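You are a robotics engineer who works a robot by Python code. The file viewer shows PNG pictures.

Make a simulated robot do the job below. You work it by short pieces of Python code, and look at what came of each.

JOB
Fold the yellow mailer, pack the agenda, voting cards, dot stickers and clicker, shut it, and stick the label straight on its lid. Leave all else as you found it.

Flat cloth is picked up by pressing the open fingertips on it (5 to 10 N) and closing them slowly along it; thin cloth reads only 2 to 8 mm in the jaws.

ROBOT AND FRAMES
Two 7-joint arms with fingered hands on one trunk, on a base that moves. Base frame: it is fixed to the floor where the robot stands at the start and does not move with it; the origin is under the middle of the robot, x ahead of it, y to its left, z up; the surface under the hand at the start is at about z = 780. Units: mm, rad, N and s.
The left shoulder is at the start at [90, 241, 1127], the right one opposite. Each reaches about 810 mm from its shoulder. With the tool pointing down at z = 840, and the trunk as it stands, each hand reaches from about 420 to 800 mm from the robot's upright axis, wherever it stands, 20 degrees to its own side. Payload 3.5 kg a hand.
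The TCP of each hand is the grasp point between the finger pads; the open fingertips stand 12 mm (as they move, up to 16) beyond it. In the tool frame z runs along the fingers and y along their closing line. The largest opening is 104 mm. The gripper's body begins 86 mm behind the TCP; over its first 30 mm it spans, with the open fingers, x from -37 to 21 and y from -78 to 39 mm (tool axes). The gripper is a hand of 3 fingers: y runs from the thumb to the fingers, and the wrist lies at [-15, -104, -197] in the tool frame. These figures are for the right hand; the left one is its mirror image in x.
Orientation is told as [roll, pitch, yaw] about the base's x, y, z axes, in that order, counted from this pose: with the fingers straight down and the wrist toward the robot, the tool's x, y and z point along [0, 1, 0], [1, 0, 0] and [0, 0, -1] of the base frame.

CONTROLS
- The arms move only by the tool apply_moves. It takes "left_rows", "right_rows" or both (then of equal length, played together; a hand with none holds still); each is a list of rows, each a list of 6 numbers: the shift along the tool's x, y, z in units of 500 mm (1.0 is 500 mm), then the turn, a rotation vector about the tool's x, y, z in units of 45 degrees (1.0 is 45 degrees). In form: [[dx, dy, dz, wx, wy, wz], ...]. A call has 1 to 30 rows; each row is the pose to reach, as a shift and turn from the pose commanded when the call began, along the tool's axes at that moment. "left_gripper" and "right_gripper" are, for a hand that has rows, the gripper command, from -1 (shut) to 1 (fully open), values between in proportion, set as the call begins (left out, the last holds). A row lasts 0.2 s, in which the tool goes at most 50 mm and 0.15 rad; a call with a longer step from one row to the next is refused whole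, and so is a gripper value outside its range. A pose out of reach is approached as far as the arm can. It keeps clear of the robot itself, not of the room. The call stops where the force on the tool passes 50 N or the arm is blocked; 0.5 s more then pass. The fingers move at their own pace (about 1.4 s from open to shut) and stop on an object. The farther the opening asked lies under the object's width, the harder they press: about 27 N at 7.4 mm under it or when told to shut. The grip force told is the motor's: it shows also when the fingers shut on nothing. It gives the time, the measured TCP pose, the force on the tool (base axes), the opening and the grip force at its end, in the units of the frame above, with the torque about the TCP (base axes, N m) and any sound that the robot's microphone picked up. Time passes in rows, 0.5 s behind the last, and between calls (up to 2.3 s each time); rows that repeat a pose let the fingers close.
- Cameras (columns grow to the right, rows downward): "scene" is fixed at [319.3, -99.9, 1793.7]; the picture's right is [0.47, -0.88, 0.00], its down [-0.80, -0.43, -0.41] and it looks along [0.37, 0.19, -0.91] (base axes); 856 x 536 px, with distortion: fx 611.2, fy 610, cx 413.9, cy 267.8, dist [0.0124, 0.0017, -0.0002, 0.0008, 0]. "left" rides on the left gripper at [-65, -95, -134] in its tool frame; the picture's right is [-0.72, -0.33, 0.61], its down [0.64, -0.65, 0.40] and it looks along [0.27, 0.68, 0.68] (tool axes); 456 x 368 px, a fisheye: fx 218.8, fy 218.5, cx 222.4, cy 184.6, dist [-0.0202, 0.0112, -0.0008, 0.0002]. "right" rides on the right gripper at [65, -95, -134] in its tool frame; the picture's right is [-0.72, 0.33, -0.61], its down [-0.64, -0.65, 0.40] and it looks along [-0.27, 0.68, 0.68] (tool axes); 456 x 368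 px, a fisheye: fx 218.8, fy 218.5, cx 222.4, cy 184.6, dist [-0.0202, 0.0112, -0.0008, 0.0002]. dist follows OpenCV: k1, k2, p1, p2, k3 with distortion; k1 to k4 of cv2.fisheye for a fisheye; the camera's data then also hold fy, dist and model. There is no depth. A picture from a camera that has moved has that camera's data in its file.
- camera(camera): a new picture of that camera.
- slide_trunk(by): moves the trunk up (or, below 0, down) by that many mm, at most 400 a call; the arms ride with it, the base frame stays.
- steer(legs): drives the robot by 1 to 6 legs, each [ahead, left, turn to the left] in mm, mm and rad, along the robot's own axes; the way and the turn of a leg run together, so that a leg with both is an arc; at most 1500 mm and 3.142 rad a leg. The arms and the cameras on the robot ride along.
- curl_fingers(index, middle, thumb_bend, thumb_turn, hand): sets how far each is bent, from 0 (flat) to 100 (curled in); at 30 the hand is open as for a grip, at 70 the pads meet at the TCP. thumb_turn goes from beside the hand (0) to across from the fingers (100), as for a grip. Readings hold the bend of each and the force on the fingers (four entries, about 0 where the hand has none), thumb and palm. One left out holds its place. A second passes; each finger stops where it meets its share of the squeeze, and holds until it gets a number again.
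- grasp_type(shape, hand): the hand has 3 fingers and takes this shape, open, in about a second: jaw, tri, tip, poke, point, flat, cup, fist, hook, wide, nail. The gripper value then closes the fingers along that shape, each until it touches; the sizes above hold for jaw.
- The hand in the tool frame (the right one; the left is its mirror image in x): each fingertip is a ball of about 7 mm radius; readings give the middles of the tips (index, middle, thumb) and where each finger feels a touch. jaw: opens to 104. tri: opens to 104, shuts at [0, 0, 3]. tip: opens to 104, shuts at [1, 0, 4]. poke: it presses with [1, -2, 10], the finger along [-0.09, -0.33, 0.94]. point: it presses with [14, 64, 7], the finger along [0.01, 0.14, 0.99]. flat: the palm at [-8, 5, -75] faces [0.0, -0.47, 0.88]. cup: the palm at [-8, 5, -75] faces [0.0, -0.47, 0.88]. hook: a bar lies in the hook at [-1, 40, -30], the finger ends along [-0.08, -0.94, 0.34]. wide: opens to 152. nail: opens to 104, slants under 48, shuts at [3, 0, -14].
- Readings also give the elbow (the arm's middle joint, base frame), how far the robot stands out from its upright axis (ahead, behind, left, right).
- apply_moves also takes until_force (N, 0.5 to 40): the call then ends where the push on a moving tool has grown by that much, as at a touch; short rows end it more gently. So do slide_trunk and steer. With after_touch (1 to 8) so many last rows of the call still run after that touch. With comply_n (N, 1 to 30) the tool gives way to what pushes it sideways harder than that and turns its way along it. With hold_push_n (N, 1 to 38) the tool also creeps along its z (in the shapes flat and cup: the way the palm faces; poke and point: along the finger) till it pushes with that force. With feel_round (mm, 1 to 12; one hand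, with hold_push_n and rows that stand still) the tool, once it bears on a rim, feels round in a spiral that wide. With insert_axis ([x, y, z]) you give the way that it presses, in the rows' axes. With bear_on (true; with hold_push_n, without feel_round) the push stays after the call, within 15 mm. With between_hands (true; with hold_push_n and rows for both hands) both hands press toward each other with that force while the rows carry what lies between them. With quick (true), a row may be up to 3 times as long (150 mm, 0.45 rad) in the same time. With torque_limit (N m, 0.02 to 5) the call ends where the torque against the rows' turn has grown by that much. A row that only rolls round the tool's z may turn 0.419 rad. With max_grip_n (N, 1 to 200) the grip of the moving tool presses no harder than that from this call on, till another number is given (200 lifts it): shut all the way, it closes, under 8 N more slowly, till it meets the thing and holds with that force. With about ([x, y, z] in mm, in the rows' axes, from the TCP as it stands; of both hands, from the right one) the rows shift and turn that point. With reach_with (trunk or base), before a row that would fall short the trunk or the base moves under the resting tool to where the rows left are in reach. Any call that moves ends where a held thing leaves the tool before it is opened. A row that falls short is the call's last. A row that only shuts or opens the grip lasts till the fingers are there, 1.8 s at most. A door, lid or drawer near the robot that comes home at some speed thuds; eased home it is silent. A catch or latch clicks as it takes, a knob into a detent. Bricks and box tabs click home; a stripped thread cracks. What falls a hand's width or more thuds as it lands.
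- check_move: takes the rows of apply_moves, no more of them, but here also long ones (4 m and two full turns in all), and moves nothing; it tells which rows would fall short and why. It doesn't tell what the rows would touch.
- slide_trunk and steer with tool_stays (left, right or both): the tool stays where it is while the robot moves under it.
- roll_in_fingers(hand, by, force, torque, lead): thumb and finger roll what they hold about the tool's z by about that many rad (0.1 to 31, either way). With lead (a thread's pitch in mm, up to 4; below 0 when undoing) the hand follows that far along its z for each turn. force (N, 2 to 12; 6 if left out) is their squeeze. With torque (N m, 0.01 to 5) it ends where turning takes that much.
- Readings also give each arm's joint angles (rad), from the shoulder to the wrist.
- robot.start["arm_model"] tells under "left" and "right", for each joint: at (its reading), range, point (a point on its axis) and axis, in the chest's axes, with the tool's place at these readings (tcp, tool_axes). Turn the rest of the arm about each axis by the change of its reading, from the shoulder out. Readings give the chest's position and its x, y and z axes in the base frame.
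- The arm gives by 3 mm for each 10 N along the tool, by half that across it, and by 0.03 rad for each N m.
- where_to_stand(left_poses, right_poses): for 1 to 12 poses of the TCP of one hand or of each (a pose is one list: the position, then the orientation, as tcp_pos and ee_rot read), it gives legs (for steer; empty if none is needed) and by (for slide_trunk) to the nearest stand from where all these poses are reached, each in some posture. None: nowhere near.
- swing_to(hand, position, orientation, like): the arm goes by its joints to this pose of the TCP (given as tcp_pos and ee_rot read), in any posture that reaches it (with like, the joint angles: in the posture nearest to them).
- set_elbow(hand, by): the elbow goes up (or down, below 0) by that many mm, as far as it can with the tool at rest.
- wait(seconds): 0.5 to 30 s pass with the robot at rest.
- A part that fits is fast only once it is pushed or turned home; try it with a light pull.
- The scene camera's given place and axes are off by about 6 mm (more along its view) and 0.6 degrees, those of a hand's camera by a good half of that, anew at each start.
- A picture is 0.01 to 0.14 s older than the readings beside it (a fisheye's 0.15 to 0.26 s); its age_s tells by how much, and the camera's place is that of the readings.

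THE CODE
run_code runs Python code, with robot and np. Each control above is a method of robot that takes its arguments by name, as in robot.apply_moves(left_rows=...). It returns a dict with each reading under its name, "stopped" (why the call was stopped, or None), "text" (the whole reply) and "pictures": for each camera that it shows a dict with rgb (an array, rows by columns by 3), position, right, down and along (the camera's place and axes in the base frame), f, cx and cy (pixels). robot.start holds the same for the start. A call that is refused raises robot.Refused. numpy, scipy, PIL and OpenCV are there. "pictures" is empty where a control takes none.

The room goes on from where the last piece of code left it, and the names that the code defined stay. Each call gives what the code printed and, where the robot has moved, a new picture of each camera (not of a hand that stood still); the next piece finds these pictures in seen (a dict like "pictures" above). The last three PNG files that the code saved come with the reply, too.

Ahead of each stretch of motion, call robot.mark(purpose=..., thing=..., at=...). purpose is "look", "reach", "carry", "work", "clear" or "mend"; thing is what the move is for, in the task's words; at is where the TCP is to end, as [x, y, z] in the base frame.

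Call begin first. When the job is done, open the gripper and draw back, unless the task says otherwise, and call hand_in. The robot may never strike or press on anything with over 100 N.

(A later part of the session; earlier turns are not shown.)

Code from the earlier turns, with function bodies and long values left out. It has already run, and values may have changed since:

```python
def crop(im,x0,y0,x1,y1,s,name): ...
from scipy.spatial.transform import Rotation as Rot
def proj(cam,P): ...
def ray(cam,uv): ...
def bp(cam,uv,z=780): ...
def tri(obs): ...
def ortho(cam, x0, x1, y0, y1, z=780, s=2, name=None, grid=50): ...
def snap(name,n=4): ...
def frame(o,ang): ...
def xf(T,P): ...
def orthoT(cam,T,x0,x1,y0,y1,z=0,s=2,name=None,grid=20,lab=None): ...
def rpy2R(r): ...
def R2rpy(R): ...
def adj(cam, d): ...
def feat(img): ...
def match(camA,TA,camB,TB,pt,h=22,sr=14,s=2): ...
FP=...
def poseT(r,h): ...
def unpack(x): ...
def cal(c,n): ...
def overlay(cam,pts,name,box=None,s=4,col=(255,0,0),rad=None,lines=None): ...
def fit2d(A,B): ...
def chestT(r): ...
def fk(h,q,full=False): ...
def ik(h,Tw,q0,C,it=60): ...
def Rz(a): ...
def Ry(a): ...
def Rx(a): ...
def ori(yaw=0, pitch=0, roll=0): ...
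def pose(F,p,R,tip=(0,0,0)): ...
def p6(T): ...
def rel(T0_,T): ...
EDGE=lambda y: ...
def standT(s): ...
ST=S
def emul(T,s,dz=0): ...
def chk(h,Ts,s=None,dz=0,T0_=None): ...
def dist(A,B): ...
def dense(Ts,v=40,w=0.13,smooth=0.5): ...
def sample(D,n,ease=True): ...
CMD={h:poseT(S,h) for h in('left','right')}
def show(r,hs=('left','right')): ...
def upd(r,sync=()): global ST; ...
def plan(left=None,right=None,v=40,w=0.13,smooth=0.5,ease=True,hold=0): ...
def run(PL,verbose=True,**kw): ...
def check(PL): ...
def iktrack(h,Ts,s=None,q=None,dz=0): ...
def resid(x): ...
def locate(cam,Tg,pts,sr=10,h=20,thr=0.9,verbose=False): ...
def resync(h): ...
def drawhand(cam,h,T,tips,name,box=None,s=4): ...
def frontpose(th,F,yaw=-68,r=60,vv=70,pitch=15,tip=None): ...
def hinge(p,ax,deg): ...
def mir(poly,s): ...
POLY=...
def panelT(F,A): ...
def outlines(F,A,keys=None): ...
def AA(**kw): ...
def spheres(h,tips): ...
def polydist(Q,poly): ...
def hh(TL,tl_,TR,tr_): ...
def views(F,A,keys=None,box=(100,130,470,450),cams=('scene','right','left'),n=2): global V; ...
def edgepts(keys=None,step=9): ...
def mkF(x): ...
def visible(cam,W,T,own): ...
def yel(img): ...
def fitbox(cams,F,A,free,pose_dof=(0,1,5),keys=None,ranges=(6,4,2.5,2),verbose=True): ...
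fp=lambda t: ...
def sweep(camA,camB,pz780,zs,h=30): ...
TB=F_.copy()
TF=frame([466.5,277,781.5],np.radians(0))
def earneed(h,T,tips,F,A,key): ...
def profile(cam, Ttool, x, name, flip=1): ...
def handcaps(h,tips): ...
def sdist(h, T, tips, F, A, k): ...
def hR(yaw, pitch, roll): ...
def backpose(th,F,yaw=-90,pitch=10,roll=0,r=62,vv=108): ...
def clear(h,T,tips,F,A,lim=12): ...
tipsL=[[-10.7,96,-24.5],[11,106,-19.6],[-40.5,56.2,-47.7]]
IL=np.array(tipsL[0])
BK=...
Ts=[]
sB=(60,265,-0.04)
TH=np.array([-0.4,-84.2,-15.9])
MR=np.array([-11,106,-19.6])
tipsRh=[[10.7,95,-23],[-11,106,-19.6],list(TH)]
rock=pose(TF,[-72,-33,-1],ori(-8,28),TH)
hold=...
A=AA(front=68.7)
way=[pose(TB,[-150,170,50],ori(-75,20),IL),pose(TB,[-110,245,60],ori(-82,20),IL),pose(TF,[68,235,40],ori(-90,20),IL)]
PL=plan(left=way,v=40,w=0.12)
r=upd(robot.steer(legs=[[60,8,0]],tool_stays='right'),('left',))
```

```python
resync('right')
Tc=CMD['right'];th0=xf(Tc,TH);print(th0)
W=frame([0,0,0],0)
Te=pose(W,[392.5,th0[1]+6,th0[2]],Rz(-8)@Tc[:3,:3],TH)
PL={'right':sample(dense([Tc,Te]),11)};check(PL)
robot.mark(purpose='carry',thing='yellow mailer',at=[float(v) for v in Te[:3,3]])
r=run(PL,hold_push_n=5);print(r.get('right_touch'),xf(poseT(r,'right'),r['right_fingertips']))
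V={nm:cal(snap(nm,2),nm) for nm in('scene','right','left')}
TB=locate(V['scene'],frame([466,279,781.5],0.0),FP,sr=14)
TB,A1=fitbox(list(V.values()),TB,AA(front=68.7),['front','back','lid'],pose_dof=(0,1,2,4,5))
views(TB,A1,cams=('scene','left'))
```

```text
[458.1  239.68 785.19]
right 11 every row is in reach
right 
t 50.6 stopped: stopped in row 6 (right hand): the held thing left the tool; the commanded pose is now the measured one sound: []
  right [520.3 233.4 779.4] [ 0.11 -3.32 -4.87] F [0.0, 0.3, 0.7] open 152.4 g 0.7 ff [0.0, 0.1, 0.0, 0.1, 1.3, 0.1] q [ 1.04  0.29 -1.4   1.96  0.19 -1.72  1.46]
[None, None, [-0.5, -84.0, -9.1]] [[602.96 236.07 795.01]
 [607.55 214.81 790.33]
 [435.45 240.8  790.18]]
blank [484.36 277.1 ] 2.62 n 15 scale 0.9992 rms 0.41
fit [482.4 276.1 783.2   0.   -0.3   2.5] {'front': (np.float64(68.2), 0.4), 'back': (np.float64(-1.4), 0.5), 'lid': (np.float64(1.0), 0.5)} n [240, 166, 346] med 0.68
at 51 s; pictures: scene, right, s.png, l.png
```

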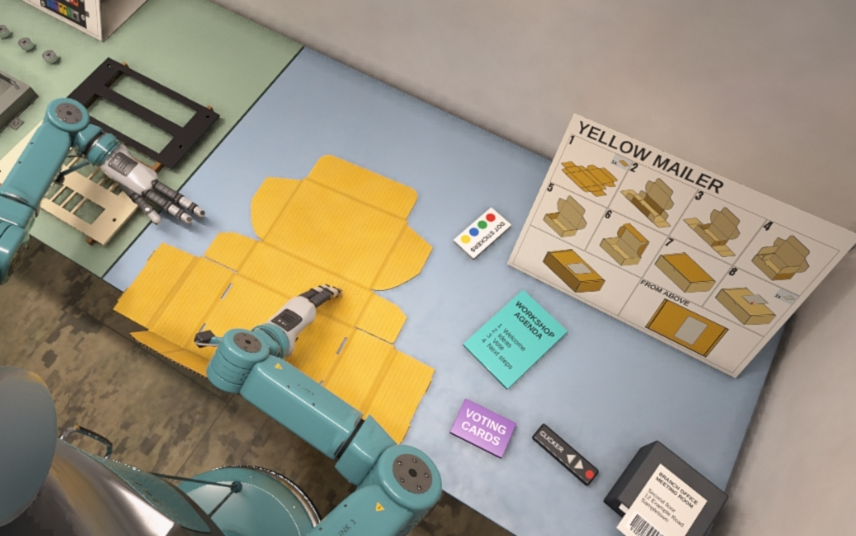

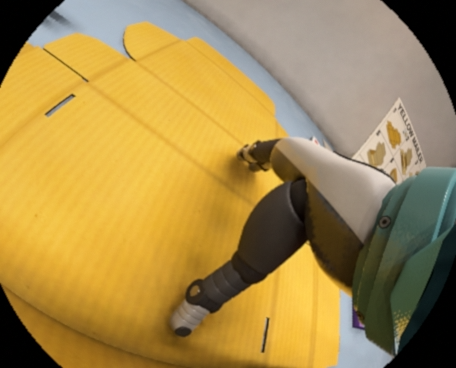

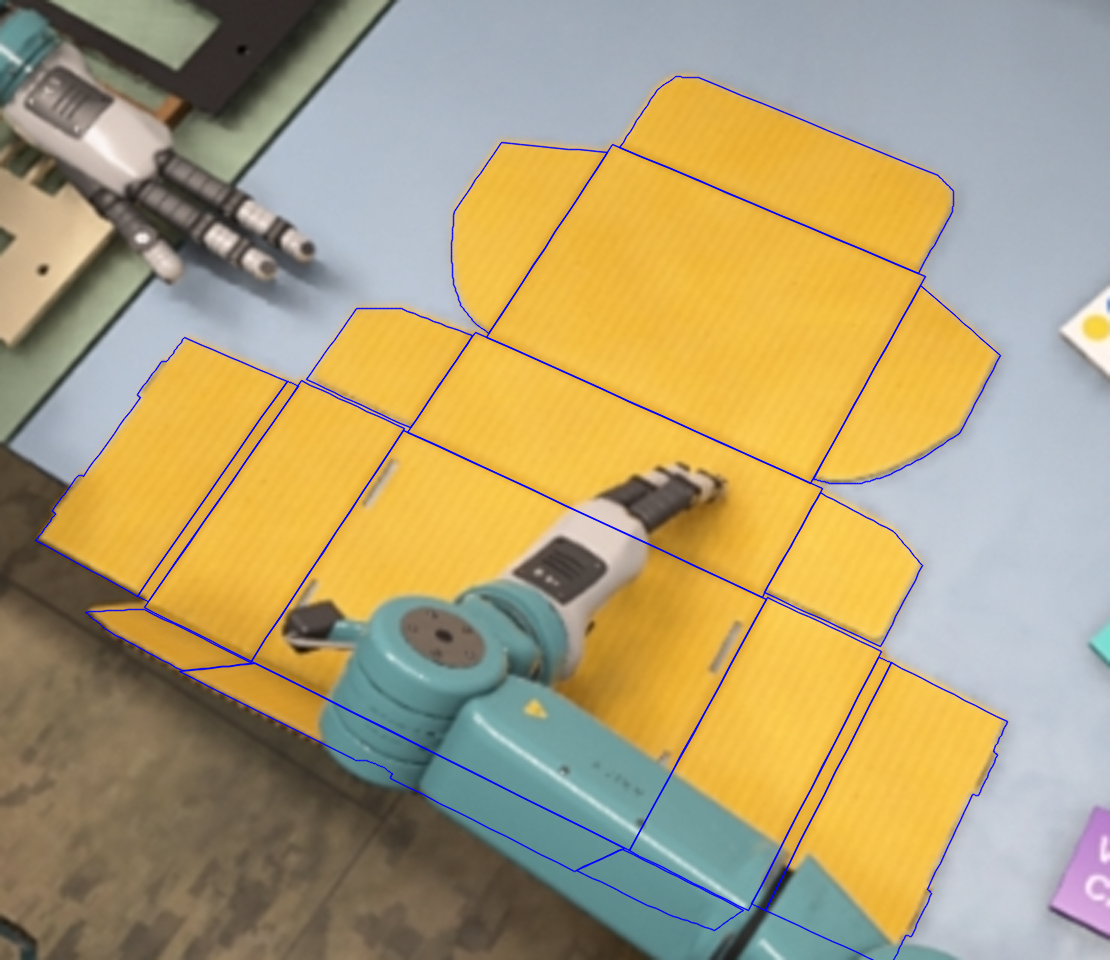

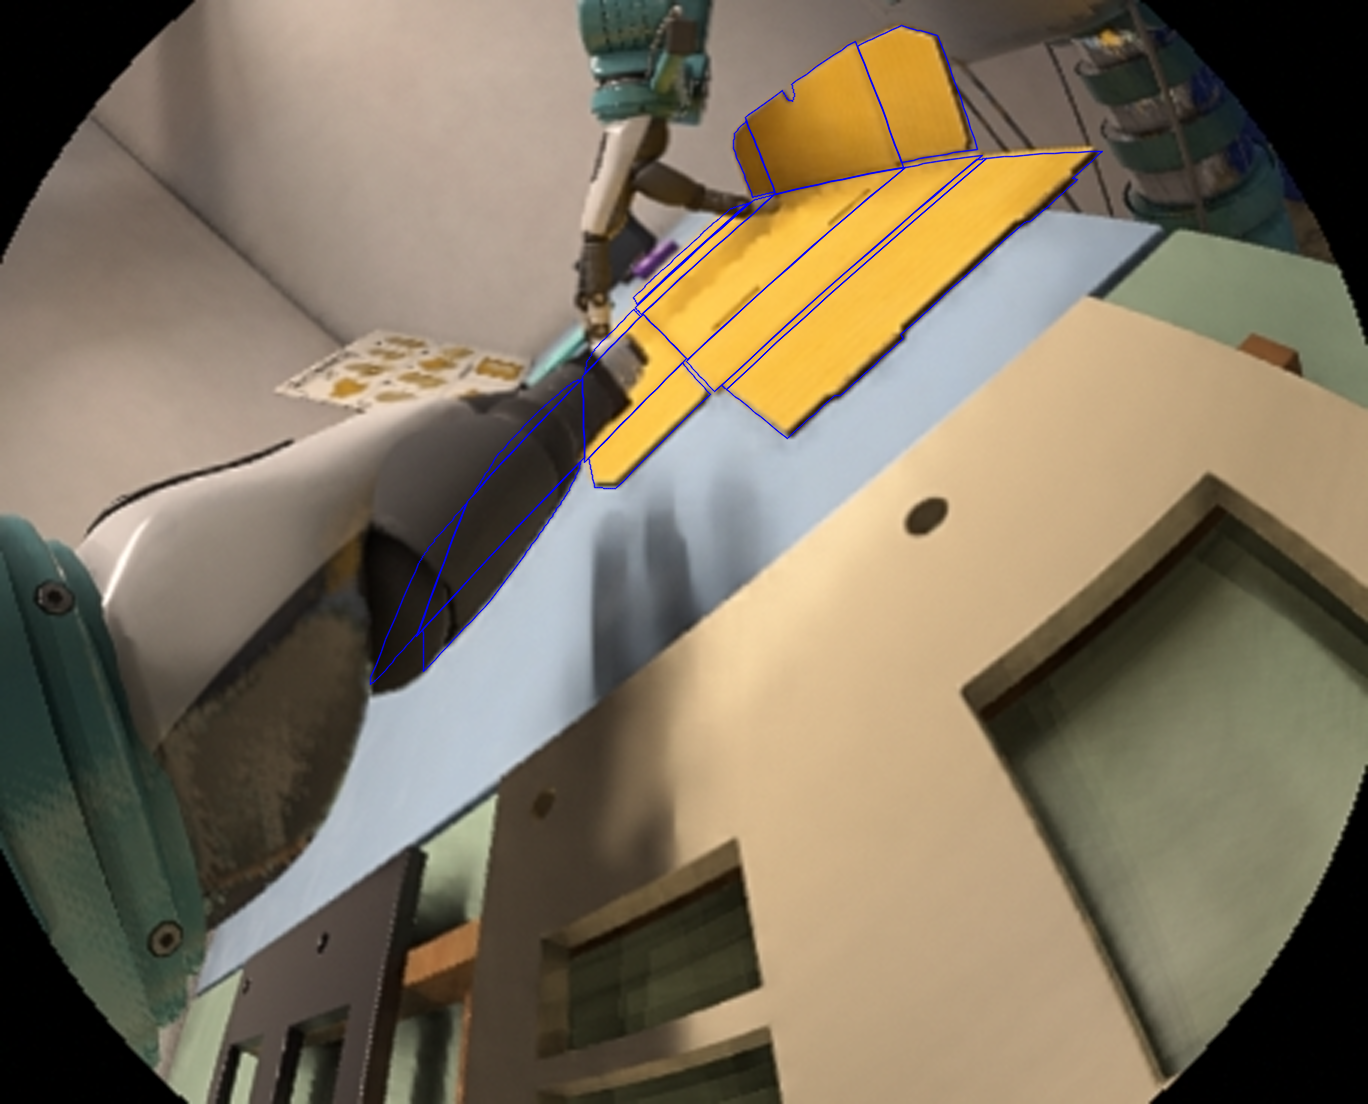

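```python
TB=frame([484,276.8,782],np.radians(2.6))
Tc=CMD['right'];TH=np.array(ST['right_fingertips'][2]);th0=xf(Tc,TH);print(th0)
yy=th0[1]+4;xe=EDGE(yy);way=[pose(W,[xe-28,yy,th0[2]+0.5],ori(-4,6),TH)]
for a in(5,10,15,19):
    c,s=np.cos(np.radians(a)),np.sin(np.radians(a));hgt=th0[2]-781
    way.append(pose(W,[xe-28*c-hgt*s,yy,781-28*s+hgt*c-0.8],ori(-3,6+a*1.2),TH))
PL=plan(right=way,v=8,w=0.05,smooth=0.3,hold=2);check(PL)
robot.mark(purpose='work',thing='yellow mailer',at=[float(v) for v in way[-1][:3,3]])
r=run(PL);print(r.get('right_touch'),xf(poseT(r,'right'),r['right_fingertips']))
V={nm:cal(snap(nm,2),nm) for nm in('scene','right','left')}
def rocked(F,a):
    return hinge((EDGE(270),270,781),(0.039,1,0)/np.hypot(1,0.039),-a)@F
Fg=rocked(frame([463,279,782],np.radians(1.5)),18)
views(Fg,AA(front=68,back=-18,lid=-12))
```

```text
[435.45 240.8  790.18]
right 17 right hand would fall short: row 15, 16, 17 (row 15: the arm would meet the robot's body; short by 4.0 mm and 0.052 rad; the last pose is in reach with the trunk moved by 50.0 mm; with reach_with the robot looks for a place from which the rows are in reach)
right 
t 53.6 stopped: None sound: []
  right [472.9 240.7 803.5] [  0.4  -25.5   -3.09] F [0.4, 0.7, 4.0] open 152.4 g 2.2 ff [0.0, 0.0, 0.0, 0.1, 4.7, 0.0] q [ 1.    0.27 -1.7   2.16 -0.34 -1.92  1.6 ]
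[None, None, [-2.5, -88.2, -12.2]] [[543.47 246.52 848.99]
 [550.05 225.37 846.98]
 [390.09 245.27 781.34]]
at 54 s; pictures: scene, right, s.png, r.png, l.png
```

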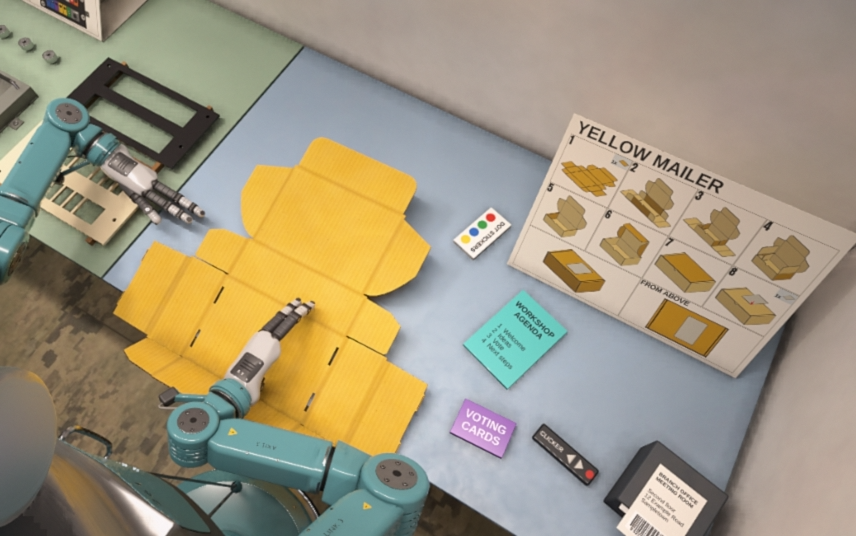

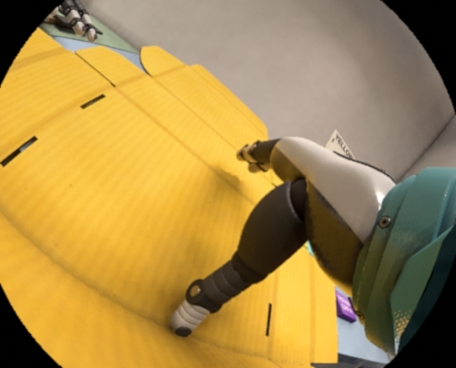

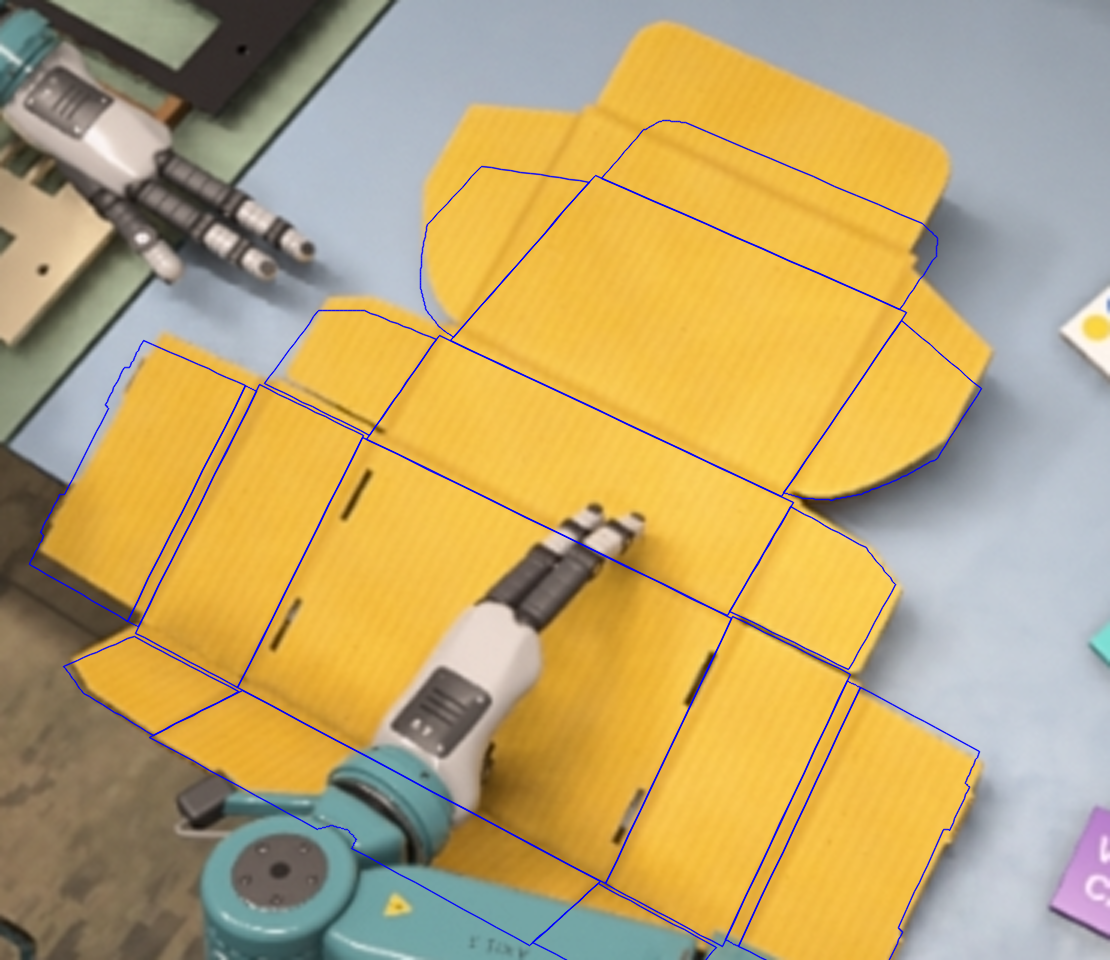

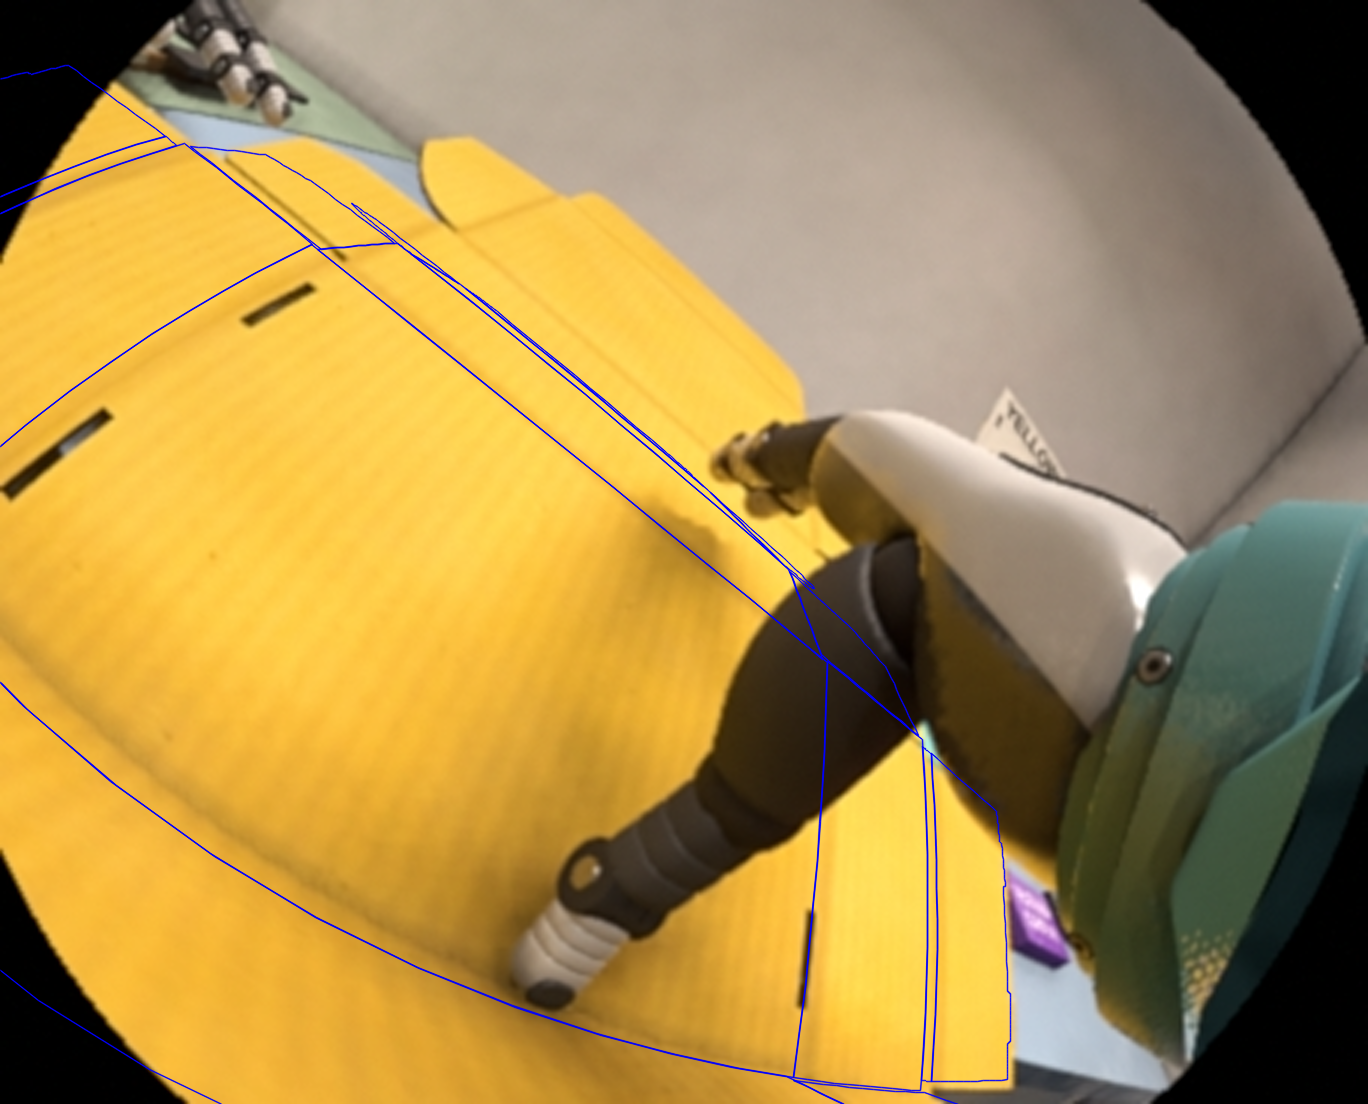

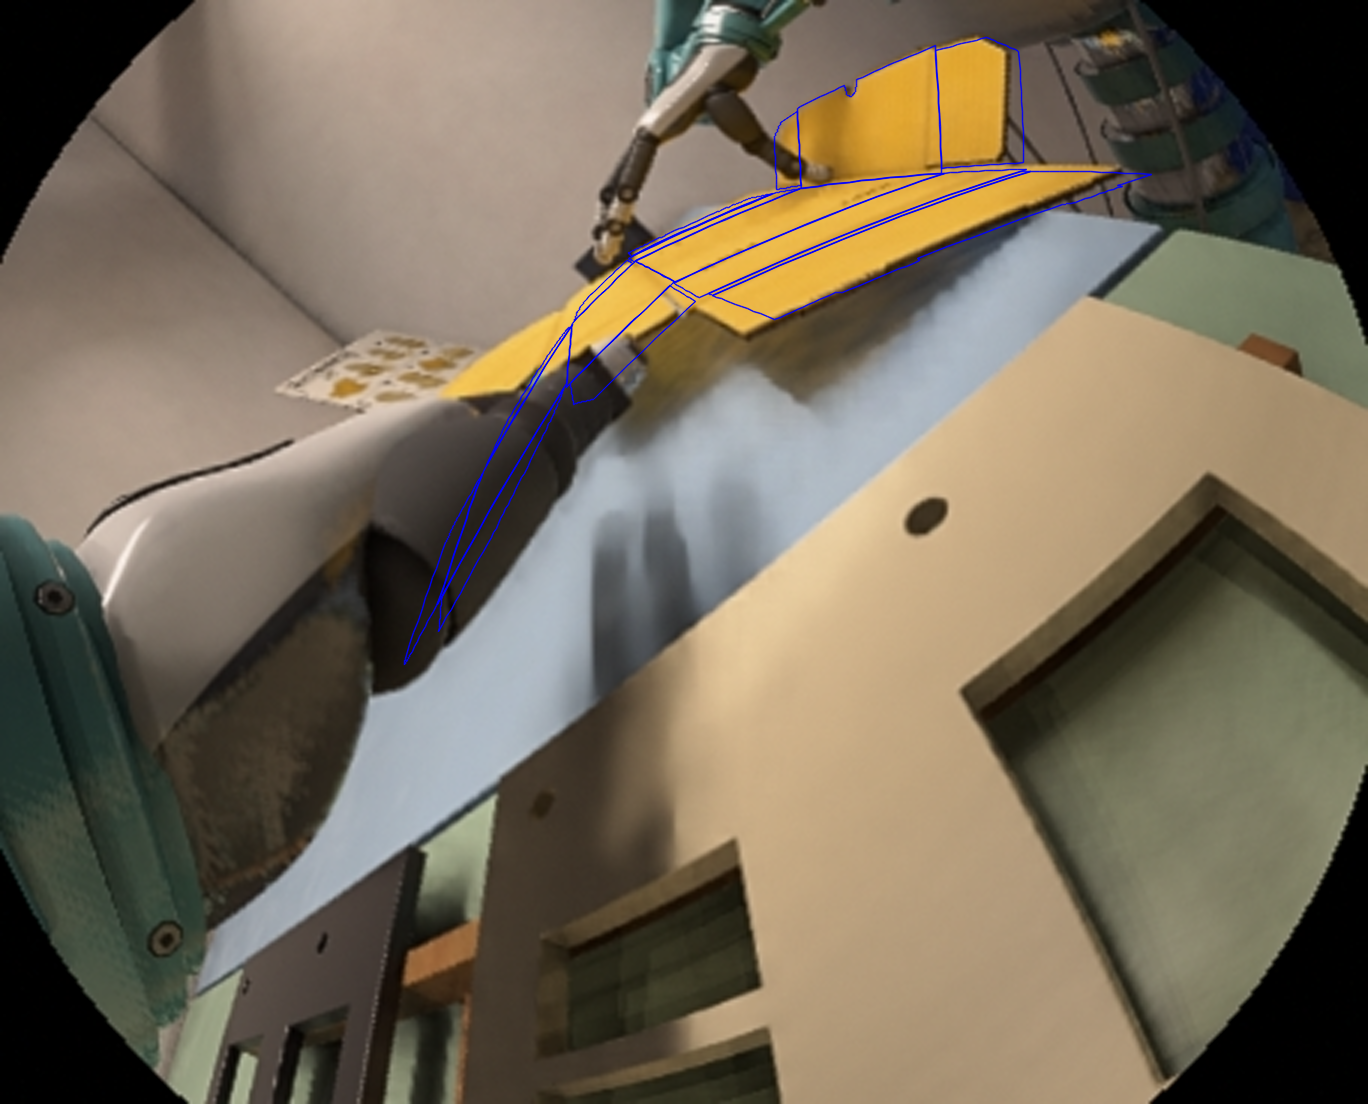

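```python
Fg=rocked(frame([467,276,782],np.radians(2)),14)
Fg,A1=fitbox(list(V.values()),Fg,AA(front=68,back=-1,lid=0),['front','back','lid'],pose_dof=(0,1,2,3,4,5),ranges=(9,6,4,2.5,2))
views(Fg,A1,cams=('scene','left'))
print(xf(panelT(Fg,A1)['back'],[[80,196,0],[142,196,0],[142,108,0],[156,121,0],[80,283,0]]))
def okcheck(PL):
    good=True
    for h,Ts in PL.items():
        st=max(1,int(np.ceil(len(Ts)/30)));Tq=Ts[::-1][::st][::-1]
        t=robot.check_move(**{h+'_rows':[rel(CMD[h],T) for T in Tq]})['text'].split('\n')[0];print(h,len(Ts),t);good&=t.startswith('every row')
    return good
```

```text
fit [462.  275.  797.4  -1.  -17.4  -0.1] {'front': (np.float64(64.0), 0.4), 'back': (np.float64(-7.2), 0.5), 'lid': (np.float64(3.9), 0.6)} n [236, 163, 455] med 0.75
[[539.46 470.94 818.12]
 [600.48 470.76 829.1 ]
 [599.96 382.77 830.5 ]
 [613.82 395.73 832.78]
 [539.97 557.93 816.73]]
at 54 s; pictures: s.png, l.png
```

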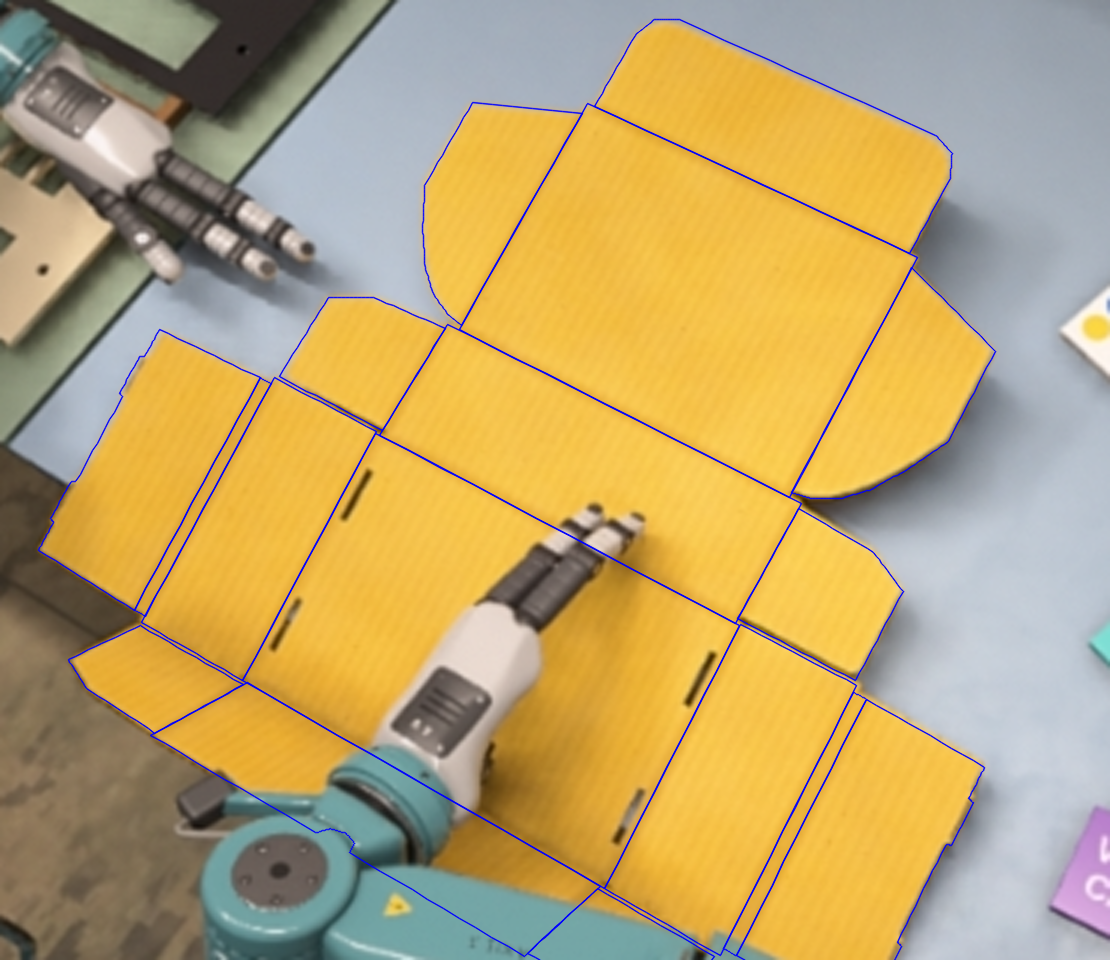

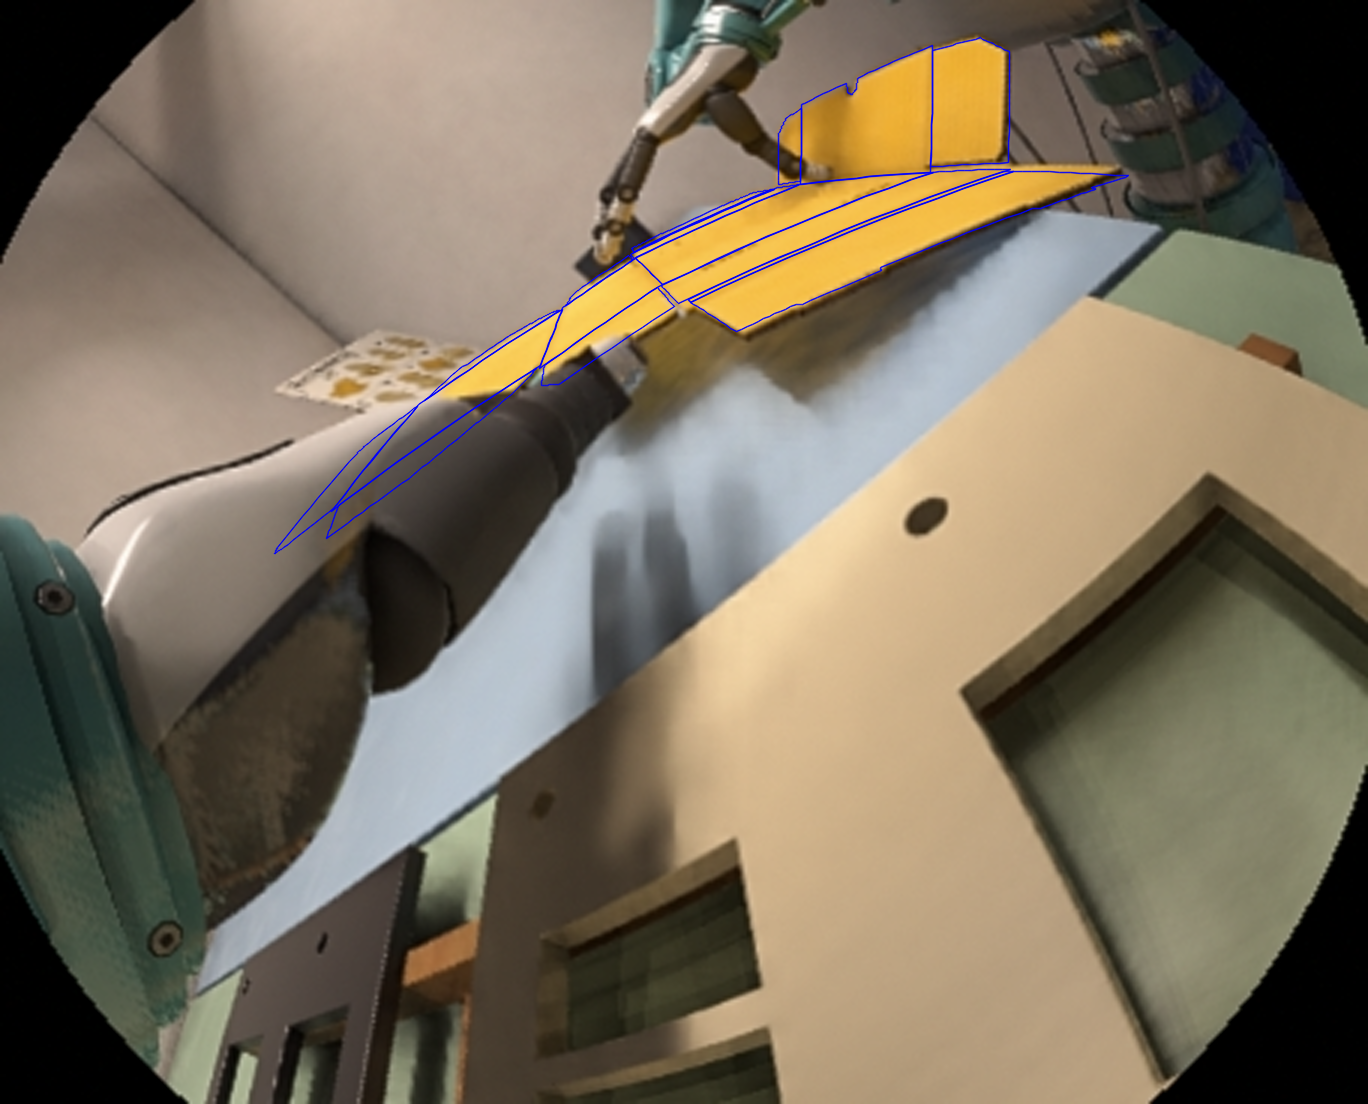

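```python
TF=frame([465,275,782],np.radians(0))
ent=[pose(TF,[138,205,16],hR(-91,22,0),IL),pose(TF,[139,150,11],hR(-92,23,0),IL),pose(TF,[140,108,12],hR(-92,23,2),IL)]
PLe=plan(left=ent,v=22,smooth=0.4);okcheck(PLe)
for T in PLe['left']: print(clear('left',T,tipsL,Fg,A1,8))
tipsRf=[[10.7,95,-23],[-11,106,-19.6],[40.5,56.2,-47.7]]
for yaw,pitch,u,v in((22,5,5,40),(35,5,5,40),(50,5,5,40),(35,0,10,30),(50,10,5,30),(65,12,0,20),(22,0,10,0),(10,5,10,-30)):
    hold=pose(TF,[u,v,7],ori(yaw,pitch),MR);up=pose(TF,[u,v,90],ori(yaw*0.6,pitch),MR)
    print(yaw,pitch,u,v,chk('right',[up,hold],T0_=CMD['right'])['text'].split('\n')[0][:150])
    print('     ',[(th,[s for s in clear('right',hold,tipsRf,TF,AA(back=th,front=68),0) if s[:4] not in('base','tabl')]) for th in(135,145,155)])
```

```text
left 8 every row is in reach
[]
['FRAME-thumb1 10']
['FRAME-thumb1 5']
['table-middle 7', 'FRAME-cam 6']
['table-middle 6', 'FRAME-cam 3']
['table-middle 5', 'FRAME-cam 1']
['bearL-palm 4', 'table-middle 6', 'FRAME-cam 1']
['bearL-palm -0', 'table-index 6', 'FRAME-cam 3']
22 5 5 40 right hand would fall short: row 1, 2 (row 1: the arm would meet the robot's body; short by 128.0 mm and 0.506 rad; the last pose is in reach with the
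      [(135, ['front-thumb1 -14']), (145, ['front-thumb1 -14', 'tuck-wrist -21']), (155, ['front-thumb1 -14', 'lid-palm -14', 'tuck-wrist -32'])]
35 5 5 40 right hand would fall short: row 1, 2 (row 1: the arm would meet the robot's body; short by 120.0 mm and 0.576 rad; the last pose is in reach with the
      [(135, ['front-thumb1 -15']), (145, ['front-thumb1 -15', 'lid-wrist -1', 'tuck-wrist -43']), (155, ['front-thumb1 -15', 'lid-palm -22', 'tuck-wrist -23'])]
50 5 5 40 right hand would fall short: row 1, 2 (row 1: the arm would meet the robot's body; short by 109.0 mm and 0.698 rad; another posture of the arm reaches
      [(135, ['front-thumb1 -6', 'tuck-wrist -11']), (145, ['front-thumb1 -6', 'lid-wrist -31', 'tuck-wrist -32', 'wingR-wrist -27']), (155, ['front-thumb1 -6', 'lid-palm -17', 'tuck-wrist -8', 'wingR-wrist -8'])]
35 0 10 30 right hand would fall short: row 1, 2 (row 1: the arm would meet the robot's body; short by 116.0 mm and 0.646 rad; the last pose is in reach with the
      [(135, ['front-thumb1 -8', 'tuck-wrist -17']), (145, ['front-thumb1 -8', 'lid-wrist -16', 'tuck-wrist -44']), (155, ['front-thumb1 -8', 'lid-palm -15', 'tuck-cam -10'])]
50 10 5 30 right hand would fall short: row 1, 2 (row 1: the arm would meet the robot's body; short by 102.0 mm and 0.663 rad; another posture of the arm reaches
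      [(135, ['front-thumb1 -14']), (145, ['front-thumb1 -14', 'lid-wrist -10', 'tuck-wrist -9', 'wingR-wrist -13']), (155, ['front-thumb1 -14', 'lid-wrist -23', 'tuck-wrist -18', 'wingR-wrist -26'])]
65 12 0 20 right hand would fall short: row 1, 2 (row 1: the arm would meet the robot's body; short by 95.0 mm and 0.803 rad; another posture of the arm reaches 
      [(135, ['wingR-wrist -14']), (145, ['wingR-wrist -35']), (155, ['lid-palm -22', 'wingR-palm -21'])]
22 0 10 0 right hand would fall short: row 1, 2 (row 1: the arm would meet the robot's body; short by 115.0 mm and 0.576 rad; the last pose is in reach with the
      [(135, ['front-thumb1 -13']), (145, ['front-thumb1 -13', 'tuck-wrist -38']), (155, ['front-thumb1 -13', 'lid-palm -16', 'tuck-palm -12'])]
10 5 10 -30 right hand would fall short: row 1, 2 (row 1: the arm would meet the robot's body; short by 108.0 mm and 0.436 rad; the last pose is in reach with the
      [(135, ['front-thumb1 -13']), (145, ['front-thumb1 -13', 'tuck-wrist -12']), (155, ['front-thumb1 -13', 'lid-palm -13', 'tuck-wrist -35'])]
at 54 s; pictures: scene
```

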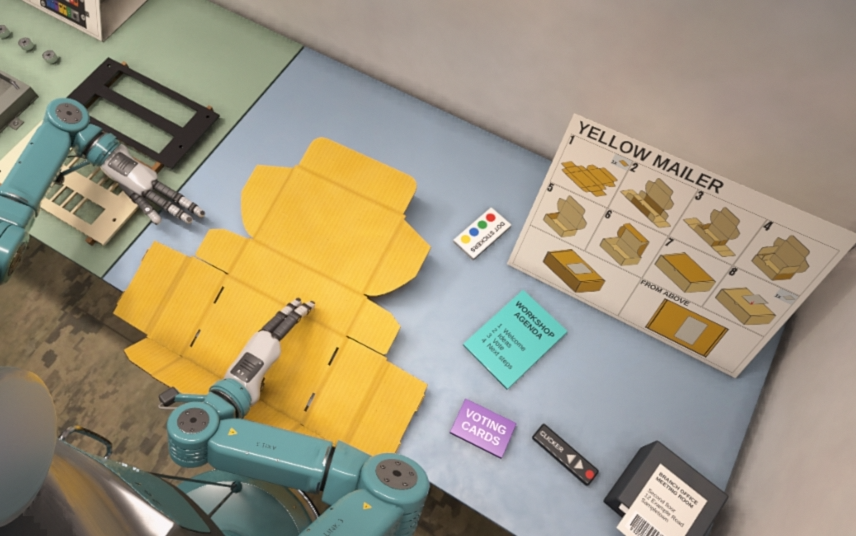

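```python
ent=[pose(TF,[138,205,20],hR(-91,19,-4),IL),pose(TF,[139,160,12],hR(-92,19,-4),IL),pose(TF,[140,108,12],hR(-92,20,-3),IL)]
PLe=plan(left=ent,v=20,smooth=0.4)
for T in PLe['left']: print(clear('left',T,tipsL,Fg,A1,8))
BK=np.array(((25,-92,20,0),(35,-94,19,10),(50,-97,18,24),(65,-100,16,36),(80,-102,14,44),(95,-102,11,50),(110,-101,7,52),(125,-99,3,50),(140,-96,0,44),(160,-92,-3,30),(180,-90,-3,20)),float)
def bk(th,F,vv=108,r=62): return backpose(th,F,*[np.interp(th,BK[:,0],BK[:,i]) for i in(1,2,3)],r=r,vv=vv)
hold=pose(TF,[-14,-45,7],hR(78,22,0),MR)
print([(th,[s for s in clear('right',hold,tipsRf,TF,AA(back=th,front=68),8)]) for th in(135,145,155)])
if okcheck(PLe):
    robot.mark(purpose='reach',thing='back wall of the yellow mailer',at=[float(v) for v in ent[-1][:3,3]])
    r=run(PLe);print(r.get('left_touch'))
way=[pose(W,[398,243,797],ori(0,22),TH),pose(W,[415,215,850],ori(25,14),TH),pose(TF,[-10,-60,75],hR(76,10,0),MR)]
CMD['right']=poseT(ST,'right');CMD['right'][2,3]-=1.5
PLr=plan(right=way,v=30,w=0.12,smooth=0.4);okcheck(PLr)
for T in PLr['right']: print(clear('right',T,ST['right_fingertips'],rocked(TF,6),AA(front=68,back=4),15))
```

```text
[]
['FRAME-thumb1 17']
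['FRAME-thumb1 14']
['table-middle 8']
['table-middle 5']
['bearL-index1 6', 'table-middle 4']
['bearL-index1 4', 'table-middle 4']
['bearL-palm -0', 'table-middle 4']
['bearL-palm -3', 'table-middle 4']
[(135, ['base-index -1', 'front-thumb 1', 'fearR-thumb1 3', 'outR-thumb1 6', 'table-index 0']), (145, ['base-index -1', 'front-thumb 1', 'fearR-thumb1 3', 'outR-thumb1 6', 'table-index 0']), (155, ['base-index -1', 'front-thumb 1', 'lid-middle1 8', 'fearR-thumb1 3', 'outR-thumb1 6', 'wingR-palm -2', 'table-index 0'])]
left 9 every row is in reach
t 55.8 stopped: None sound: []
  left [614.5 463.7 738.6] [ -3.09 -19.88 -89.67] F [0.4, -0.4, -0.5] open 0.2 g 0.0 ff [0.0, 0.0, 0.0, 0.0, 0.0, 0.0] q [ 0.89  0.38 -0.22  0.83  1.42 -1.63 -1.62]
None
right 13 every row is in reach
['base-thumb 4', 'front-thumb 7']
[]
[]
[]
[]
[]
[]
[]
[]
[]
[]
[]
[]
at 56 s; pictures: scene, left
```

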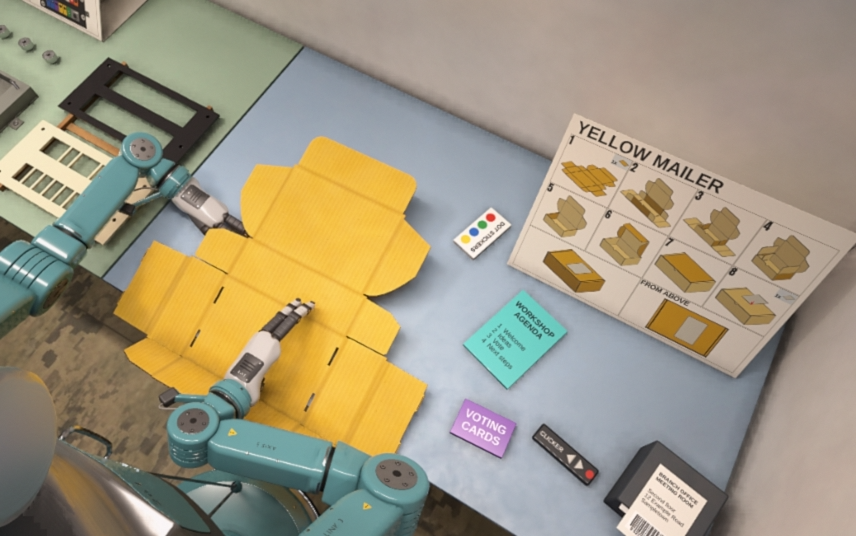

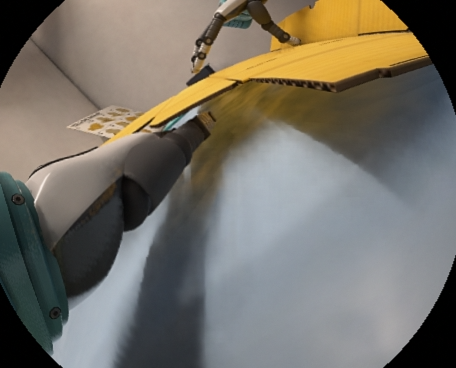

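```python
robot.mark(purpose='clear',thing='yellow mailer',at=[float(v) for v in way[0][:3,3]])
PL=plan(left=[bk(26,TF)],right=[pose(W,[395,245,795],ori(-2,24),TH)],v=4,w=0.03)
r=run(PL)
way=[pose(W,[412,220,845],ori(22,14),TH),pose(TF,[-10,-55,60],hR(82,12,0),MR)]
robot.mark(purpose='reach',thing='base of the yellow mailer',at=[float(v) for v in pose(TF,[-10,-45,7],hR(83,20,0),MR)[:3,3]])
PLr=plan(right=way,v=35,w=0.13,smooth=0.4)
for T in PLr['right']: print(clear('right',T,ST['right_fingertips'],rocked(TF,6),AA(front=68,back=4),15),end='')
if okcheck(PLr): r=run(PLr)
V={nm:cal(snap(nm,2),nm) for nm in('scene','right','left')}
Fg,A1=fitbox(list(V.values()),rocked(TF,8),AA(front=68,back=0,lid=0),['front','back','lid','bearL'],pose_dof=(0,1,2,3,4,5),ranges=(9,6,4,2.5,2))
views(Fg,A1,cams=('scene','right'))
```

```text
t 57.1 stopped: None sound: []
  left [621.2 464.3 744.8] [  0.63 -19.88 -92.59] F [-0.4, 1.0, -0.7] open 96.0 g 0.1 ff [0.6, 0.0, 0.0, 0.0, 0.1, 0.0] q [ 0.89  0.39 -0.22  0.86  1.42 -1.63 -1.66]
  right [481.6 242.8 816.7] [ -0.46 -24.81  -1.66] F [0.7, 0.1, -0.6] open 152.3 g 0.0 ff [0.1, 0.1, 0.0, 0.0, 0.1, 0.0] q [ 1.04  0.27 -1.68  2.17 -0.27 -1.92  1.57]
['base-thumb 14', 'front-thumb 13'][][][][][][][][][][]['inR-thumb 11', 'table-thumb 13']['inR-thumb 8', 'table-thumb 10']right 13 every row is in reach
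t 60.4 stopped: None sound: []
  right [434.3 122.1 802.4] [ -0.74 -11.75  82.39] F [0.2, 0.6, 0.8] open 152.4 g 0.0 ff [0.1, 0.0, 0.1, 0.0, 0.0, 0.0] q [ 1.74  1.04 -2.12  2.14  1.88 -0.35 -0.83]
fit [461.5 274.8 801.    4.2  -6.6   0.2] {'front': (np.float64(61.1), 0.3), 'back': (np.float64(-2.6), 0.4), 'lid': (np.float64(-1.2), 0.5), 'bearL': (np.float64(1.3), 0.3)} n [260, 244, 314] med 0.4
at 60 s; pictures: scene, right, left, s.png, r.png
```

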